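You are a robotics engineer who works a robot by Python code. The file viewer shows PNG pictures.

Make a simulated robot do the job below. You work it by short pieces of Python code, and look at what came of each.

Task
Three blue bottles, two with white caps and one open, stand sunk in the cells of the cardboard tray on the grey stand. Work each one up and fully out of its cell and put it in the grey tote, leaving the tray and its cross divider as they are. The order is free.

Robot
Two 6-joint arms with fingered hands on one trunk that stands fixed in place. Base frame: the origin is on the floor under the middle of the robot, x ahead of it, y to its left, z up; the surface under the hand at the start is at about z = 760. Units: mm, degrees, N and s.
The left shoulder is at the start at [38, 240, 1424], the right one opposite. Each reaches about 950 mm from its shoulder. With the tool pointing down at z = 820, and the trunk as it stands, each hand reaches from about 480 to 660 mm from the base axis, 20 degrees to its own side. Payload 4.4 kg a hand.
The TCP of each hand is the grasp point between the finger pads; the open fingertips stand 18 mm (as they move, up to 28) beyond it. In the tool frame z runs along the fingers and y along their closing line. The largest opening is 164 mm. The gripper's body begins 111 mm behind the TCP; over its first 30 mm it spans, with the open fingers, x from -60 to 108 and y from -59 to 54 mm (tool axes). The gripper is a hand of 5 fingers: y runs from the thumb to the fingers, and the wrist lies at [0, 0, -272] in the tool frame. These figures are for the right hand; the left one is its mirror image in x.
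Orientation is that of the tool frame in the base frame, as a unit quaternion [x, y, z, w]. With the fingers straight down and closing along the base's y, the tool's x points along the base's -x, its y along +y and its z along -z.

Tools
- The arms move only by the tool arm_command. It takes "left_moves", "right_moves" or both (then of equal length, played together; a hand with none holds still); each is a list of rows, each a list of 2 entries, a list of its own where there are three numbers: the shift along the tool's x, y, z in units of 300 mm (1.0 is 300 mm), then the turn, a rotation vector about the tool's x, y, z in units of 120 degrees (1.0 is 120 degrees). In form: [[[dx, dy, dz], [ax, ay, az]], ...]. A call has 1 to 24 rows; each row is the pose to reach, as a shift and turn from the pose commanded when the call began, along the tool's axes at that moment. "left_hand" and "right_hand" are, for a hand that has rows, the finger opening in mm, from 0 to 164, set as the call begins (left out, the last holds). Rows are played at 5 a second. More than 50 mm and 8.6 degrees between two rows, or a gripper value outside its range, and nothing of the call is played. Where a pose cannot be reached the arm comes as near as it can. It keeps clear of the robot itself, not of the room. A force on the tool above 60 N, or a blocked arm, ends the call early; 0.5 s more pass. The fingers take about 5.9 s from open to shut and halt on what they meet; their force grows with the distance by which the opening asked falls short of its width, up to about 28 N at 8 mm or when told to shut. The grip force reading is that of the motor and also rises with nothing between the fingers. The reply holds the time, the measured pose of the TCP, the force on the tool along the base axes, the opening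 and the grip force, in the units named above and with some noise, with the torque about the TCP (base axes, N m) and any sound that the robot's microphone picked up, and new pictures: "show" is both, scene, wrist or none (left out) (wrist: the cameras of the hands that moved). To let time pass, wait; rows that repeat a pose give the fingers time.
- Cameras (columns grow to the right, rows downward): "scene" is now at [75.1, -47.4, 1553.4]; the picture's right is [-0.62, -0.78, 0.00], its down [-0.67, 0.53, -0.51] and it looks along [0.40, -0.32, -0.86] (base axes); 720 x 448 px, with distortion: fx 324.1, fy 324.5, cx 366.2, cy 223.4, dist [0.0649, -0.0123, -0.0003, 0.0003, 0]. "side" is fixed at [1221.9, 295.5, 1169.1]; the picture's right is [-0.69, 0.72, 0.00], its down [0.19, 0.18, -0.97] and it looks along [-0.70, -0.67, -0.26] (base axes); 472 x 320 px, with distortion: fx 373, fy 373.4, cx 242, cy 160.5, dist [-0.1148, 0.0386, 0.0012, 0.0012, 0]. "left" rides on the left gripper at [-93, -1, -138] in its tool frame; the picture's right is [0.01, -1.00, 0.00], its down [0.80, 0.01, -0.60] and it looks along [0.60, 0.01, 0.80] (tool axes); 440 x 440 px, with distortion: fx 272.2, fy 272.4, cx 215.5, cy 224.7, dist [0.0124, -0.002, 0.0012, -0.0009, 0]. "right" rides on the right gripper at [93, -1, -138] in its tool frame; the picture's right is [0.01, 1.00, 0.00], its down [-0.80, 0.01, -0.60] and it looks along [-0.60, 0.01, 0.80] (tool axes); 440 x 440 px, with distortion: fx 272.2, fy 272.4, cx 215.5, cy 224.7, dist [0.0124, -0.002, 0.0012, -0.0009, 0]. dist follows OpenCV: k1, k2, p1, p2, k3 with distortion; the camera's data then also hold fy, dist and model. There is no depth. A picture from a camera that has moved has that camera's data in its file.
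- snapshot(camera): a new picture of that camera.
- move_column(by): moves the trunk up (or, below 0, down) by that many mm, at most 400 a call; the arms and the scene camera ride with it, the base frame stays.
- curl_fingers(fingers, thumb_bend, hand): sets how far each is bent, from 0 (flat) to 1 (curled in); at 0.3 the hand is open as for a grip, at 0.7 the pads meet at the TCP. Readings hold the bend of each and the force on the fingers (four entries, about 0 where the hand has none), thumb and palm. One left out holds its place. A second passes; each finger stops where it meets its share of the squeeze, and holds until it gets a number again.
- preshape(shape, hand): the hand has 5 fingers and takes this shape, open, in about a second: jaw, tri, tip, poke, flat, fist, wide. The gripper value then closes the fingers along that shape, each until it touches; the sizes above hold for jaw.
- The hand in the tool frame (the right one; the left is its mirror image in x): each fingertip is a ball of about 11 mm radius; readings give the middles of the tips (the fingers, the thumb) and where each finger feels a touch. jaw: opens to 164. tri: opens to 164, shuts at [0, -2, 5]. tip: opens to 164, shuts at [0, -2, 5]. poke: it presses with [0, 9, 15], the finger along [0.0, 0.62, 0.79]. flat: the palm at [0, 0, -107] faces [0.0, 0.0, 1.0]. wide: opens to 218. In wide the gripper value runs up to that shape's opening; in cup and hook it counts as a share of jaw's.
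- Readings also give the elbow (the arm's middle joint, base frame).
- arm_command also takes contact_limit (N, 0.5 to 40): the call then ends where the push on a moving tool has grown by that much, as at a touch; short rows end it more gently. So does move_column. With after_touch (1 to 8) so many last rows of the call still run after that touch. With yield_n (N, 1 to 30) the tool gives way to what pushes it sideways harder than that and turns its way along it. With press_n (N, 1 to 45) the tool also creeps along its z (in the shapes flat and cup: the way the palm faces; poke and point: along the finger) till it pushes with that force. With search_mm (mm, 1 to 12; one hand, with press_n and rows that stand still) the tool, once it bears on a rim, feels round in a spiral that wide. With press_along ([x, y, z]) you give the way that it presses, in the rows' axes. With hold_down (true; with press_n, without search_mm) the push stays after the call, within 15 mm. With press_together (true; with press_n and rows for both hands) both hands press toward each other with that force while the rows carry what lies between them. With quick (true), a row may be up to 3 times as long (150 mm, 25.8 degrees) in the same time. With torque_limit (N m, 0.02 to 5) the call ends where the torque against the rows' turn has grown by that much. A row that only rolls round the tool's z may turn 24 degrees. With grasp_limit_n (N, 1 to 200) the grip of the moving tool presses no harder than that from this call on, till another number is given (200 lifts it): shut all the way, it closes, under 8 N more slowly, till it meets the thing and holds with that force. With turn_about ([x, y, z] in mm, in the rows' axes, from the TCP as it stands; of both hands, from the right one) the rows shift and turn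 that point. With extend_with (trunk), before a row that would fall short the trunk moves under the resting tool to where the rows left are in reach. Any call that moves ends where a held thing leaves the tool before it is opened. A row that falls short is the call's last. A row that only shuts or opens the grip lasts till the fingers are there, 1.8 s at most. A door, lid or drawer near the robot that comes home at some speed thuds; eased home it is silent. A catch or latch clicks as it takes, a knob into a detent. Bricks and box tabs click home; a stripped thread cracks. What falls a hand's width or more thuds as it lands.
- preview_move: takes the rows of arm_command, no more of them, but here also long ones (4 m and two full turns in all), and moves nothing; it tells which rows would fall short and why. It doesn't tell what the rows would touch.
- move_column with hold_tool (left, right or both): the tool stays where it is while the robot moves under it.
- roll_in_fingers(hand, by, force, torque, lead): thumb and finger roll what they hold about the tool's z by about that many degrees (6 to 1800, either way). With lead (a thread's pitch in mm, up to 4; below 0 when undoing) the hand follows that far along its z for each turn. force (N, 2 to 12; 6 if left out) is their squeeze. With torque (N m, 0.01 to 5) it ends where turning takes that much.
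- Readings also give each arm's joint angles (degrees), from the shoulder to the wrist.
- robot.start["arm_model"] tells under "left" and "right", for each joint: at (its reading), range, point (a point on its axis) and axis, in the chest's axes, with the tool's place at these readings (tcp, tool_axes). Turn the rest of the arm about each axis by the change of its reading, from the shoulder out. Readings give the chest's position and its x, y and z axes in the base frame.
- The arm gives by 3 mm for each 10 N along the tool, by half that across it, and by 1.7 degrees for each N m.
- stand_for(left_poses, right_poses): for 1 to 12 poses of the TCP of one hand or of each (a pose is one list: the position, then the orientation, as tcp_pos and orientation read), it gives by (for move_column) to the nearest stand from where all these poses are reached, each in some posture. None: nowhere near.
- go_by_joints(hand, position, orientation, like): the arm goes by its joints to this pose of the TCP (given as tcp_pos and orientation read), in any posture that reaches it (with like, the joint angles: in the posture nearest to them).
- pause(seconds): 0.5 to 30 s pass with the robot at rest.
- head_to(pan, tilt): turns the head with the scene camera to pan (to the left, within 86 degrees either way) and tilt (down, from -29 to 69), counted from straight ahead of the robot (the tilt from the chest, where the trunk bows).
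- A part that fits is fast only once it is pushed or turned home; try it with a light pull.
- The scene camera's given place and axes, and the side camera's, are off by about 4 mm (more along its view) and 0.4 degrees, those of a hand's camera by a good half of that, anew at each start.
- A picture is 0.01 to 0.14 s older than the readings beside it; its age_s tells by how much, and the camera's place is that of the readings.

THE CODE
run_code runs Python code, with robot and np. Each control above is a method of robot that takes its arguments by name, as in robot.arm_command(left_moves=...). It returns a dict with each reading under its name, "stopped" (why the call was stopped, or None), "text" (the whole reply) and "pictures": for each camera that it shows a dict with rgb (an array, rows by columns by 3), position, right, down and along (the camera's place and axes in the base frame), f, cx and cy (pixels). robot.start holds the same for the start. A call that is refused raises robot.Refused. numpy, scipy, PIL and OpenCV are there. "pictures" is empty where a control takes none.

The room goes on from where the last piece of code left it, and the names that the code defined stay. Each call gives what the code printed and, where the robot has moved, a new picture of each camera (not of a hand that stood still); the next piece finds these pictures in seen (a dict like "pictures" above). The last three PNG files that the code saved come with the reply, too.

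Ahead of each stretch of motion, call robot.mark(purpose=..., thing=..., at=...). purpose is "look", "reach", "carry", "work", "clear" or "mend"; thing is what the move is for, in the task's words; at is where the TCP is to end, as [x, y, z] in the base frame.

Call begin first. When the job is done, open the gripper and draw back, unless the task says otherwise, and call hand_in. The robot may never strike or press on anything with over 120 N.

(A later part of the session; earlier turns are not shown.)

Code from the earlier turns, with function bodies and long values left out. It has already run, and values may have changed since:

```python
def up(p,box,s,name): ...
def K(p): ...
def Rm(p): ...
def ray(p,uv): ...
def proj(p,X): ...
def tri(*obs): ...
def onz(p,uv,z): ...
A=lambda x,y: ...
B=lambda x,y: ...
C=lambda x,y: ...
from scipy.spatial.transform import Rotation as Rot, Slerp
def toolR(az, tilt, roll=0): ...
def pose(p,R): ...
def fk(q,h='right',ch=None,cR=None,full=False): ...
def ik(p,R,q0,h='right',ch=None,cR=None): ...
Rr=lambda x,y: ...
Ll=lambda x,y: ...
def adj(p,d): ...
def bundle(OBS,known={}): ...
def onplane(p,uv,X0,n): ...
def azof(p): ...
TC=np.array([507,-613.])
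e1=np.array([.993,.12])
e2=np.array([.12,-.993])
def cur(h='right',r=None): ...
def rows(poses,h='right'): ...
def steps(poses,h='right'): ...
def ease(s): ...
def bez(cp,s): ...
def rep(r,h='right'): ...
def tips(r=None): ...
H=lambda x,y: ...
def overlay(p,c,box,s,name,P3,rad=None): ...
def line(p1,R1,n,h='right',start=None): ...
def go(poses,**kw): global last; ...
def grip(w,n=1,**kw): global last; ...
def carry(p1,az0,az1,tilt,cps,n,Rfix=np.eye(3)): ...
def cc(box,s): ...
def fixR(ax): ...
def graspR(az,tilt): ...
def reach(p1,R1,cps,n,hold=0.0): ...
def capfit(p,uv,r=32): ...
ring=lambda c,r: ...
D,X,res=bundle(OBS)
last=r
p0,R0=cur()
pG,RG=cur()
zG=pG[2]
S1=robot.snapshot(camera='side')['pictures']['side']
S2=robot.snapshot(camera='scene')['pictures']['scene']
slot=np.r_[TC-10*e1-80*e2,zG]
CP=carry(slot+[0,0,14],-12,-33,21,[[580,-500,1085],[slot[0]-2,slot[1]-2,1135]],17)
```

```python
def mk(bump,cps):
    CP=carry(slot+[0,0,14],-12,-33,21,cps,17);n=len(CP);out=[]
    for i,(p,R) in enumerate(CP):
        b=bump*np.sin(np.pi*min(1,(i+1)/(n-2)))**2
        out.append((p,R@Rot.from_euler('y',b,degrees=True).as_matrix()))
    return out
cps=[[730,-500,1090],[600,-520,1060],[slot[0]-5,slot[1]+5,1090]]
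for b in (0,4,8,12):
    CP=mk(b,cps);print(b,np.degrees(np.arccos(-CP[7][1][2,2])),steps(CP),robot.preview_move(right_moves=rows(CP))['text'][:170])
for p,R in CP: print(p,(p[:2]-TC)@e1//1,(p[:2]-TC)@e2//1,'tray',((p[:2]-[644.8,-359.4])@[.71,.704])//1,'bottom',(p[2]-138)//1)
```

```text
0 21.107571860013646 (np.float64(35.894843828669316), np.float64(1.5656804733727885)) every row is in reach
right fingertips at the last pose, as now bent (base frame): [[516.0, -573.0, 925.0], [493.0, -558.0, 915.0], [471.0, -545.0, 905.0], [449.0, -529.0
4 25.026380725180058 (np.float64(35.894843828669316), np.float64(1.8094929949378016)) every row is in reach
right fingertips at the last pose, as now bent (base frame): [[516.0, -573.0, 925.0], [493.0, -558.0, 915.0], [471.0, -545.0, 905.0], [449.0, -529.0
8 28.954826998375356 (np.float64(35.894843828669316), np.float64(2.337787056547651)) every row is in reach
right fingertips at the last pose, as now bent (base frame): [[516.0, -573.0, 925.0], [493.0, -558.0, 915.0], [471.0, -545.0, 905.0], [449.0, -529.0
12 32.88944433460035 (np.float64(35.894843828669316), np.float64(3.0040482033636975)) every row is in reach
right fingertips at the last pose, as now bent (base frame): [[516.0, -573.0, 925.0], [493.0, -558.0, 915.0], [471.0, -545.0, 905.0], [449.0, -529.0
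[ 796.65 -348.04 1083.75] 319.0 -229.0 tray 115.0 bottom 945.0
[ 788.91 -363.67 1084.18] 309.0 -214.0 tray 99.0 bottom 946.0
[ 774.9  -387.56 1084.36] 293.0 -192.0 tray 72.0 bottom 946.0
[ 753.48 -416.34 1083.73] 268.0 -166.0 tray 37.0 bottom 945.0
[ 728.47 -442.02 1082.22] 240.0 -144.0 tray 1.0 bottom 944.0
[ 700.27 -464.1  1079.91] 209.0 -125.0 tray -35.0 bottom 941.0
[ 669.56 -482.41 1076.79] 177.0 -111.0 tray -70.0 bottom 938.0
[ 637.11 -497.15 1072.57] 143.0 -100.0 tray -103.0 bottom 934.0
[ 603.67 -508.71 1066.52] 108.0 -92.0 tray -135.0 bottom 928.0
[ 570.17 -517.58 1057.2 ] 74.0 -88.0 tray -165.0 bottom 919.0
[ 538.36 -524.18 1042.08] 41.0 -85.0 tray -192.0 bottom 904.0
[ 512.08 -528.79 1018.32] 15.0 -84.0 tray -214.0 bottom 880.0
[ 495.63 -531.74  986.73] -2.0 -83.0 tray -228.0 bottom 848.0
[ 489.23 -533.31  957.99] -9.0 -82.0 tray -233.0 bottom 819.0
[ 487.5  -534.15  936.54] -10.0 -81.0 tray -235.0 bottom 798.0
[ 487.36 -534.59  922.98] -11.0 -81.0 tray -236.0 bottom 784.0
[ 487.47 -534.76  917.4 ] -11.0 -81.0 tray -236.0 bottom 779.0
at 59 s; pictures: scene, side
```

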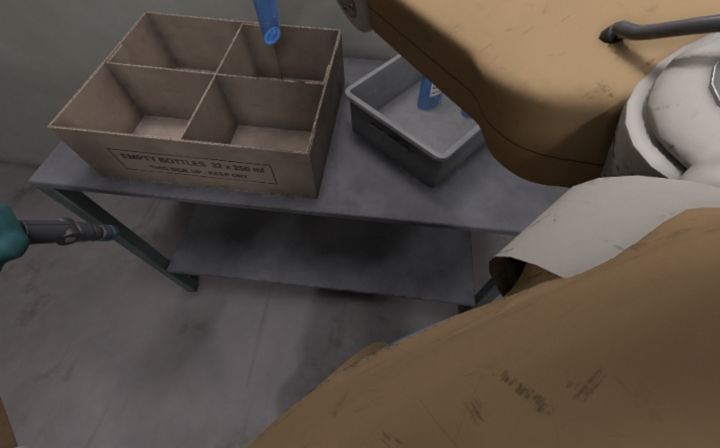

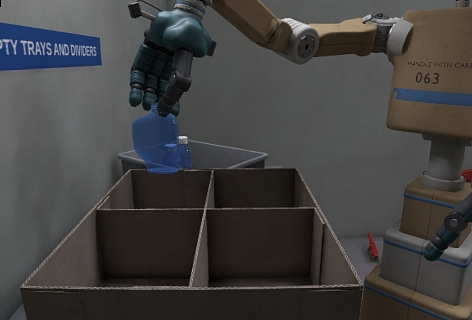

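```python
robot.mark(purpose='carry',thing='open blue bottle',at=[float(x) for x in slot])
go(mk(0,cps))
p0,R0=cur()
if last['stopped'] is None and last['right_finger forces'][4]>8 and np.linalg.norm(p0-slot-[0,0,14])<6:
    go([(p0-[0,0,d],R0) for d in [3,7,10,12,13.5,15,16.5,18,19.5,21,22.5]],contact_limit=2.5,show='wrist')
    up(last['pictures']['right'],(150,110,290,250),7,'a.png')
S2=robot.snapshot(camera='scene')['pictures']['scene'];up(S2,(350,20,510,160),7,'b.png')
```

```text
stopped: None t 63.1
  tcp_pos [489.1, -536.0, 914.8]
  orientation [0.942, -0.282, 0.165, 0.078]
  wrist_force [0.5, -0.3, -0.2]
  ft_torque [0.01, 0.02, 0.03]
  grip_width 22.0
  grasp_force 16.1
  finger forces [0.1, 3.3, 12.1, 0.1, 15.4, 0.1]
  fingertips [[43.2, 16.1, 7.3], [14.7, 16.8, 7.1], [-14.1, 15.9, 6.8], [-43.3, 16.3, 7.6], [0.2, -30.2, 3.7]]
  joint angles [11.1, 62.7, 0.0, 108.8, 48.0, -96.7, 140.2]
  chest [12.3, -2.7, 1238.7]
{'right_touch': [None, [7.6, 9.8, 3.8], [-11.2, 8.2, 6.8], None, [-1.6, -18.1, 3.0]], "right joints allow a turn about the tool's z of": [30.0, -310.0]}
stopped: stopped in row 8 (right hand): the force on the tool changed by as much as was asked; the commanded pose now lies on the row's line, as far along as the tool got t 65.1
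  tcp_pos [488.9, -536.3, 901.6]
  orientation [0.942, -0.282, 0.165, 0.078]
  wrist_force [-0.3, 0.8, 1.2]
  ft_torque [0.0, -0.03, -0.01]
  grip_width 22.3
  grasp_force 15.9
  finger forces [0.0, 3.4, 12.7, 0.0, 16.6, 0.0]
  fingertips [[43.2, 16.1, 7.3], [14.7, 16.8, 7.1], [-14.1, 15.9, 6.8], [-43.3, 16.3, 7.6], [0.2, -30.2, 3.7]]
  joint angles [10.5, 61.0, 0.0, 108.2, 46.1, -96.1, 139.4]
  chest [12.2, -2.5, 1238.8]
{'right_touch': [None, [7.8, 9.2, 4.5], [-11.2, 9.4, 6.9], None, [-1.9, -18.7, 3.4]], "right joints allow a turn about the tool's z of": [30.0, -310.0], 'stopped in row 8 (right hand)': "the force on the tool changed by as much as was asked; the commanded pose now lies on the row's line, as far along as the tool got"}
at 65 s; pictures: scene, right, side, a.png, b.png
```

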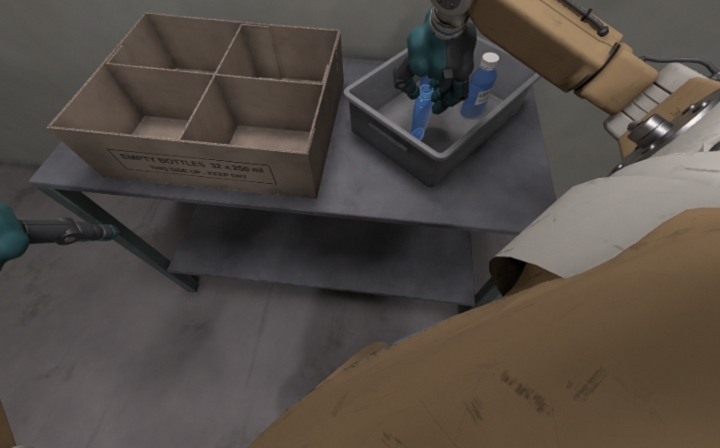

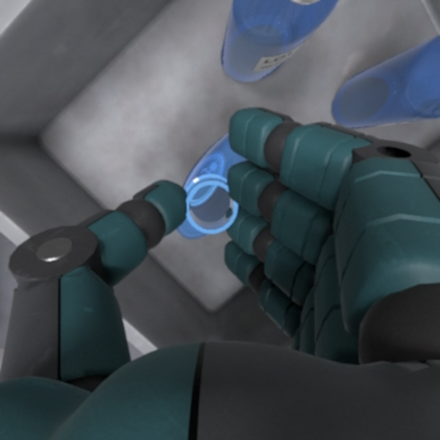

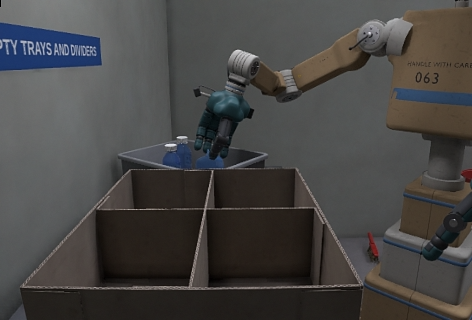

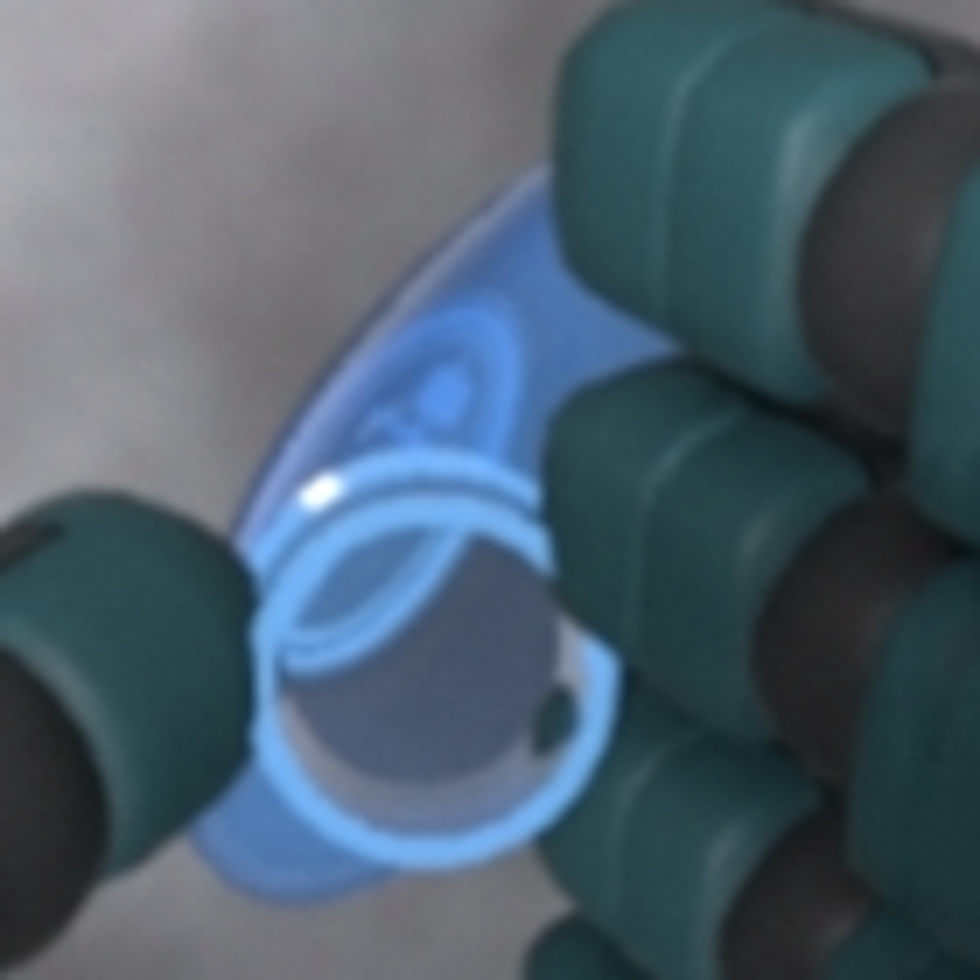

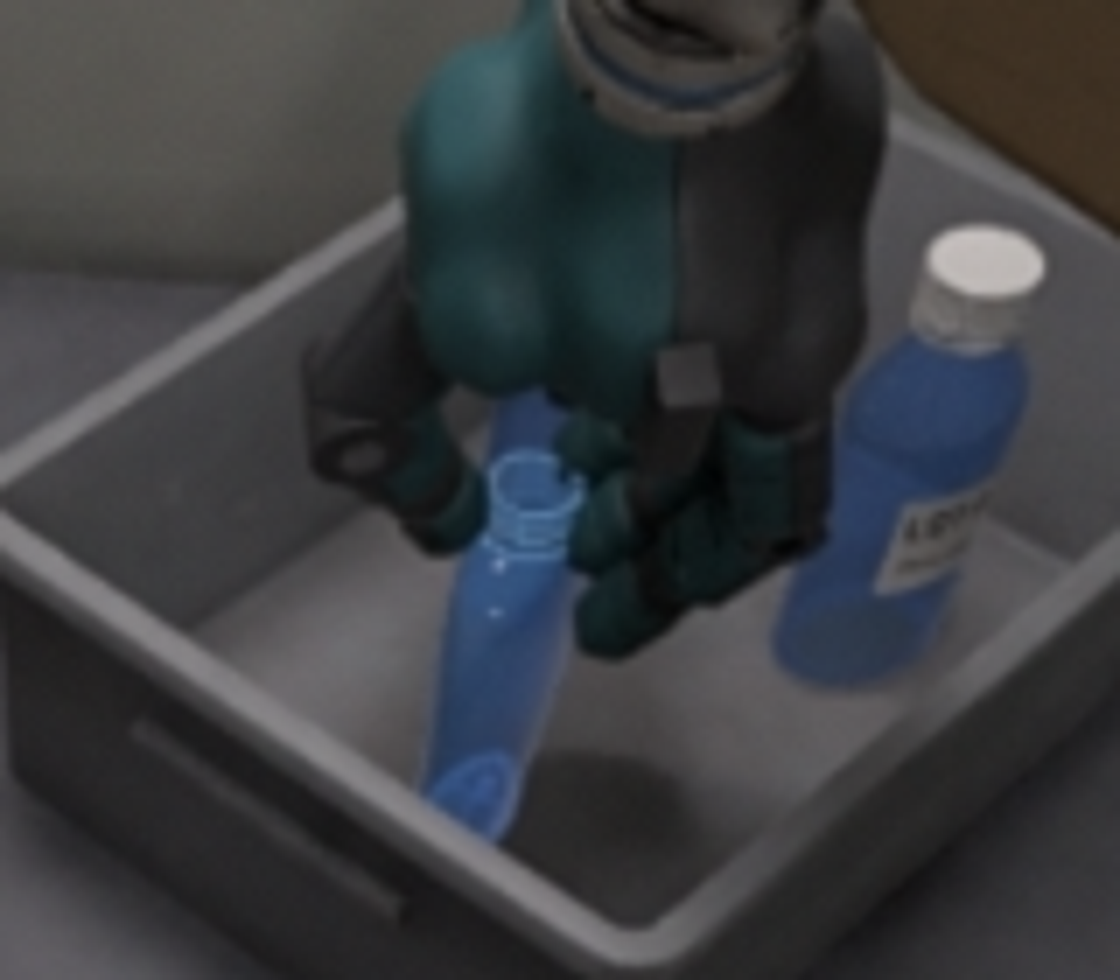

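```python
p0,R0=cur();pe=p0+[-10,-5,125]
robot.mark(purpose='clear',thing='open blue bottle',at=[float(x) for x in pe])
grip(54,1,show='wrist')
p0,R0=cur()
PP=reach(pe,R0@Rot.from_euler('y',8,degrees=True).as_matrix(),[p0+[0,0,70]],9,.4)
print(robot.preview_move(right_moves=rows(PP))['text'])
```

```text
stopped: None t 66.8
  tcp_pos [488.9, -536.4, 901.3]
  orientation [0.942, -0.282, 0.165, 0.078]
  wrist_force [0.1, -0.4, 0.8]
  ft_torque [-0.01, 0.01, 0.03]
  grip_width 55.3
  grasp_force 0.1
  finger forces [0.0, 0.0, 0.0, 0.0, 0.1, 0.0]
  fingertips [[43.5, 37.8, 5.7], [14.2, 37.8, 6.3], [-14.7, 37.9, 6.1], [-42.2, 38.0, 6.3], [0.9, -43.2, 3.3]]
  joint angles [10.5, 60.9, 0.0, 108.2, 46.0, -96.1, 139.4]
  chest [12.3, -2.7, 1238.8]
{'left_mean force': [0.17, 0.16, -0.16], 'right_mean force': [0.01, 0.33, 0.68], "right joints allow a turn about the tool's z of": [30.0, -310.0]}
every row is in reach
right fingertips at the last pose, as now bent (base frame): [[491.0, -594.0, 1045.0], [470.0, -581.0, 1030.0], [449.0, -567.0, 1017.0], [428.0, -554.0, 1003.0], [504.0, -506.0, 1022.0]]
at 67 s; pictures: scene, right, side
```

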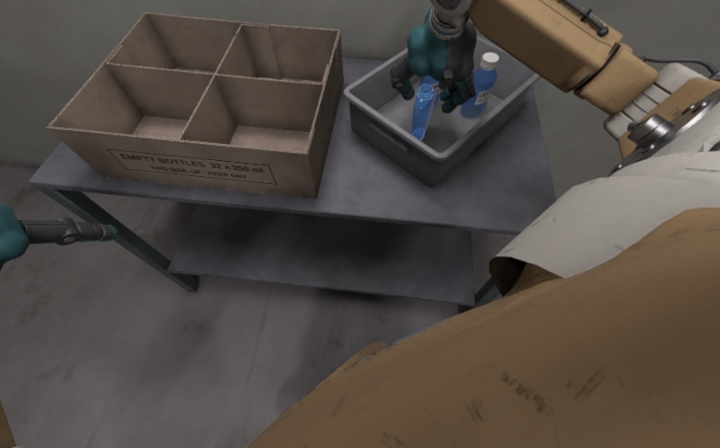

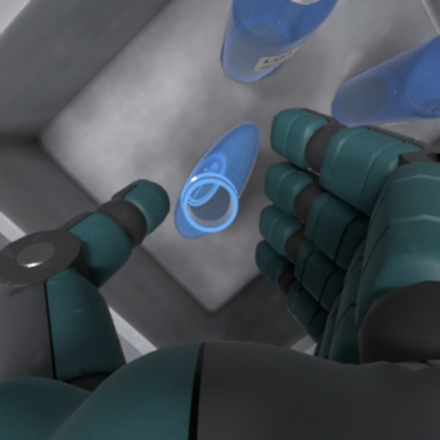

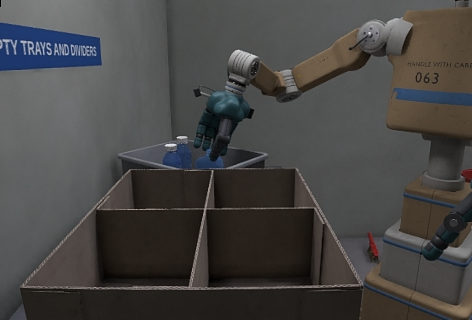

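```python
go(PP,right_hand=105,show='wrist')
S1=robot.snapshot(camera='side')['pictures']['side'];S2=robot.snapshot(camera='scene')['pictures']['scene']
overlay(S1,'side',(0,110,400,320),3,'c.png',[X[k] for k in ('farL','farR','nearL','nearR','cross','dF','dN','dR')])
up(S2,(330,10,560,200),5,'b.png')
```

```text
stopped: None t 69.6
  tcp_pos [478.5, -540.2, 1026.8]
  orientation [0.927, -0.28, 0.23, 0.098]
  wrist_force [0.1, 0.8, -0.6]
  ft_torque [0.01, -0.04, -0.03]
  grip_width 105.1
  grasp_force 0.2
  finger forces [0.1, 0.1, 0.0, 0.0, 0.0, 0.0]
  fingertips [[42.9, 63.9, 6.9], [14.2, 64.1, 6.5], [-13.8, 64.9, 7.0], [-42.7, 63.9, 7.1], [-0.3, -67.3, 3.3]]
  joint angles [8.5, 87.0, 0.0, 118.3, 63.2, -87.3, 153.4]
  chest [11.9, -2.8, 1238.8]
{"right joints allow a turn about the tool's z of": [20.0, -320.0]}
at 70 s; pictures: scene, right, side, c.png, b.png
```

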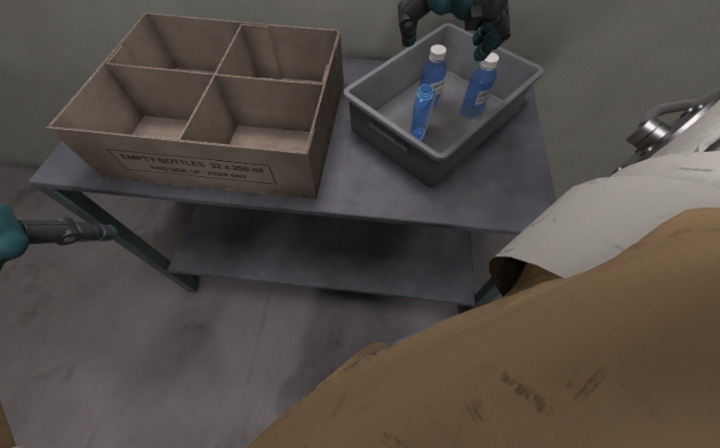

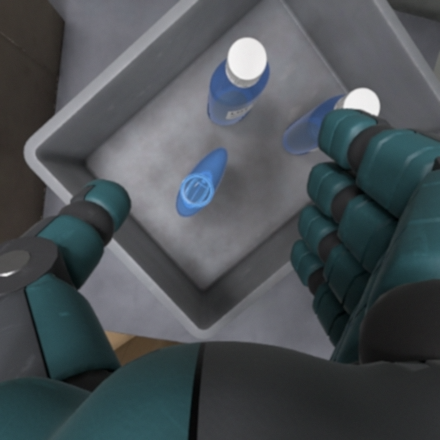

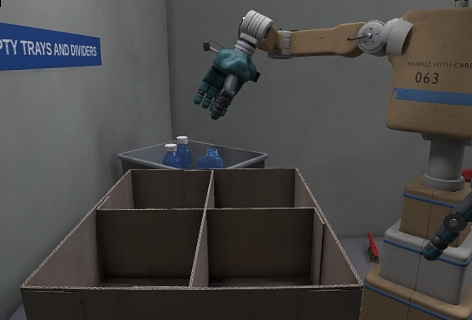

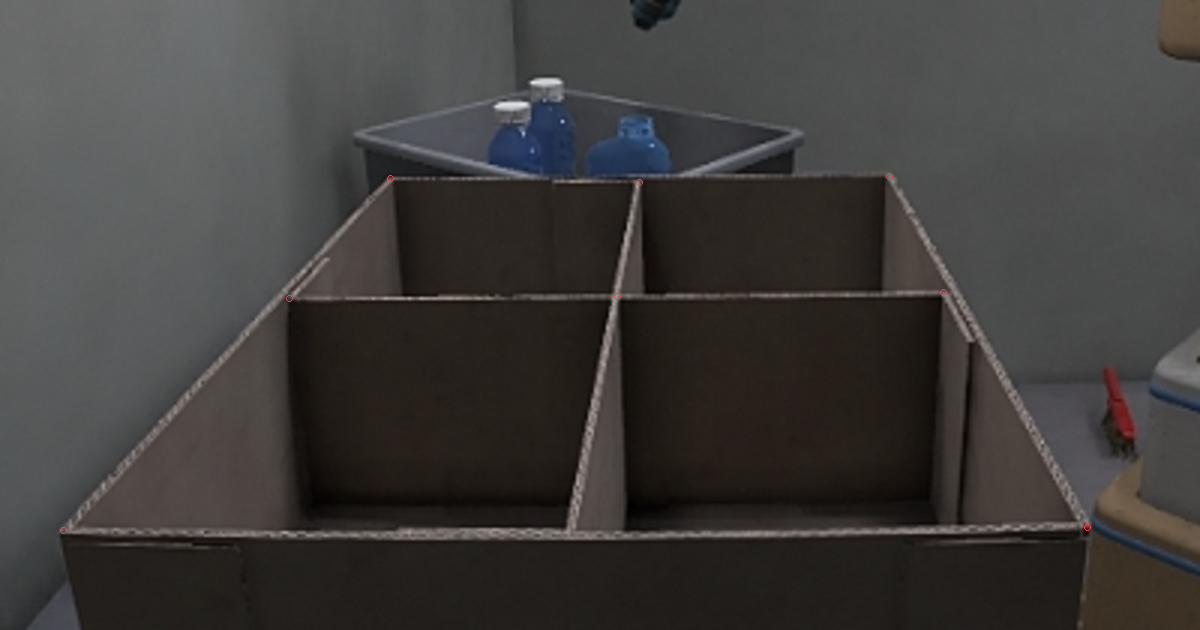

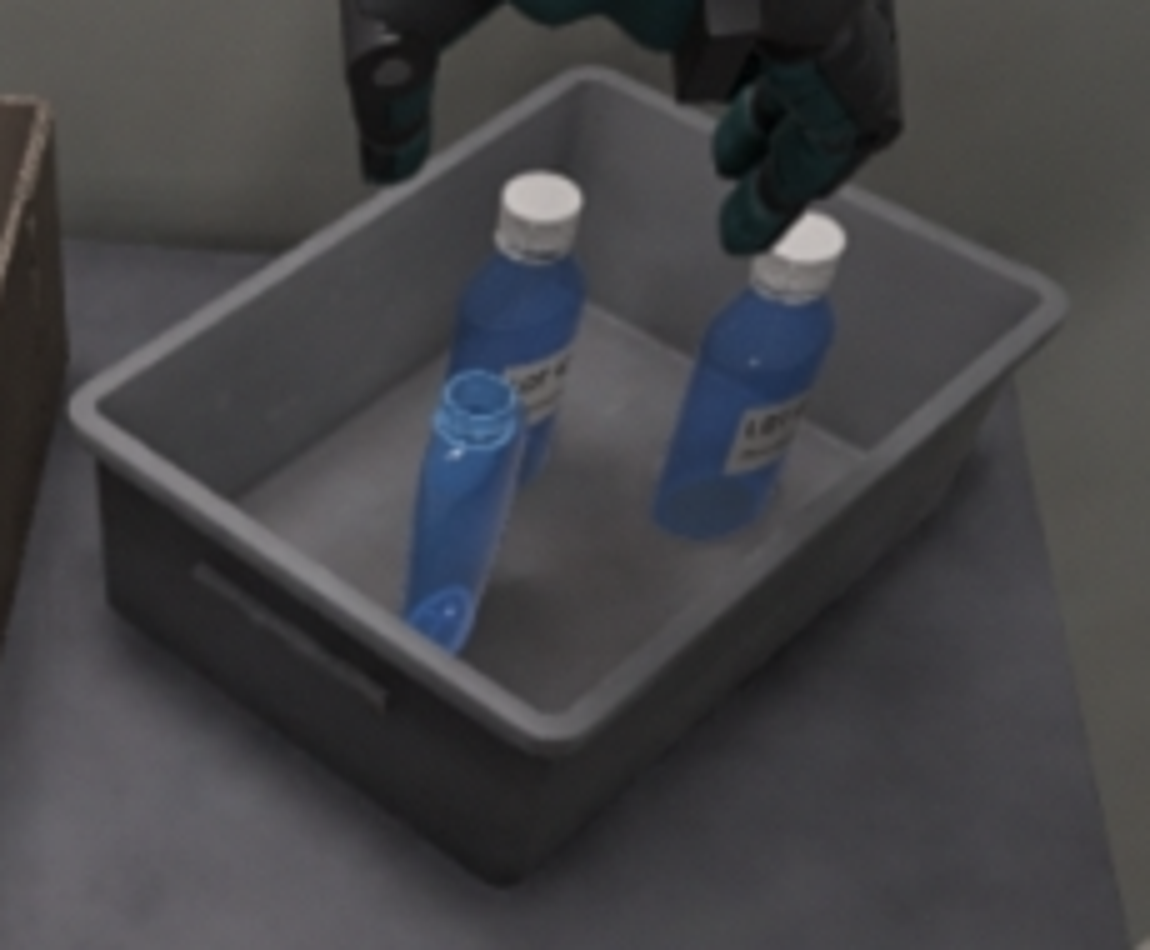

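Request:
hand_in()

```text
Handed in.
```

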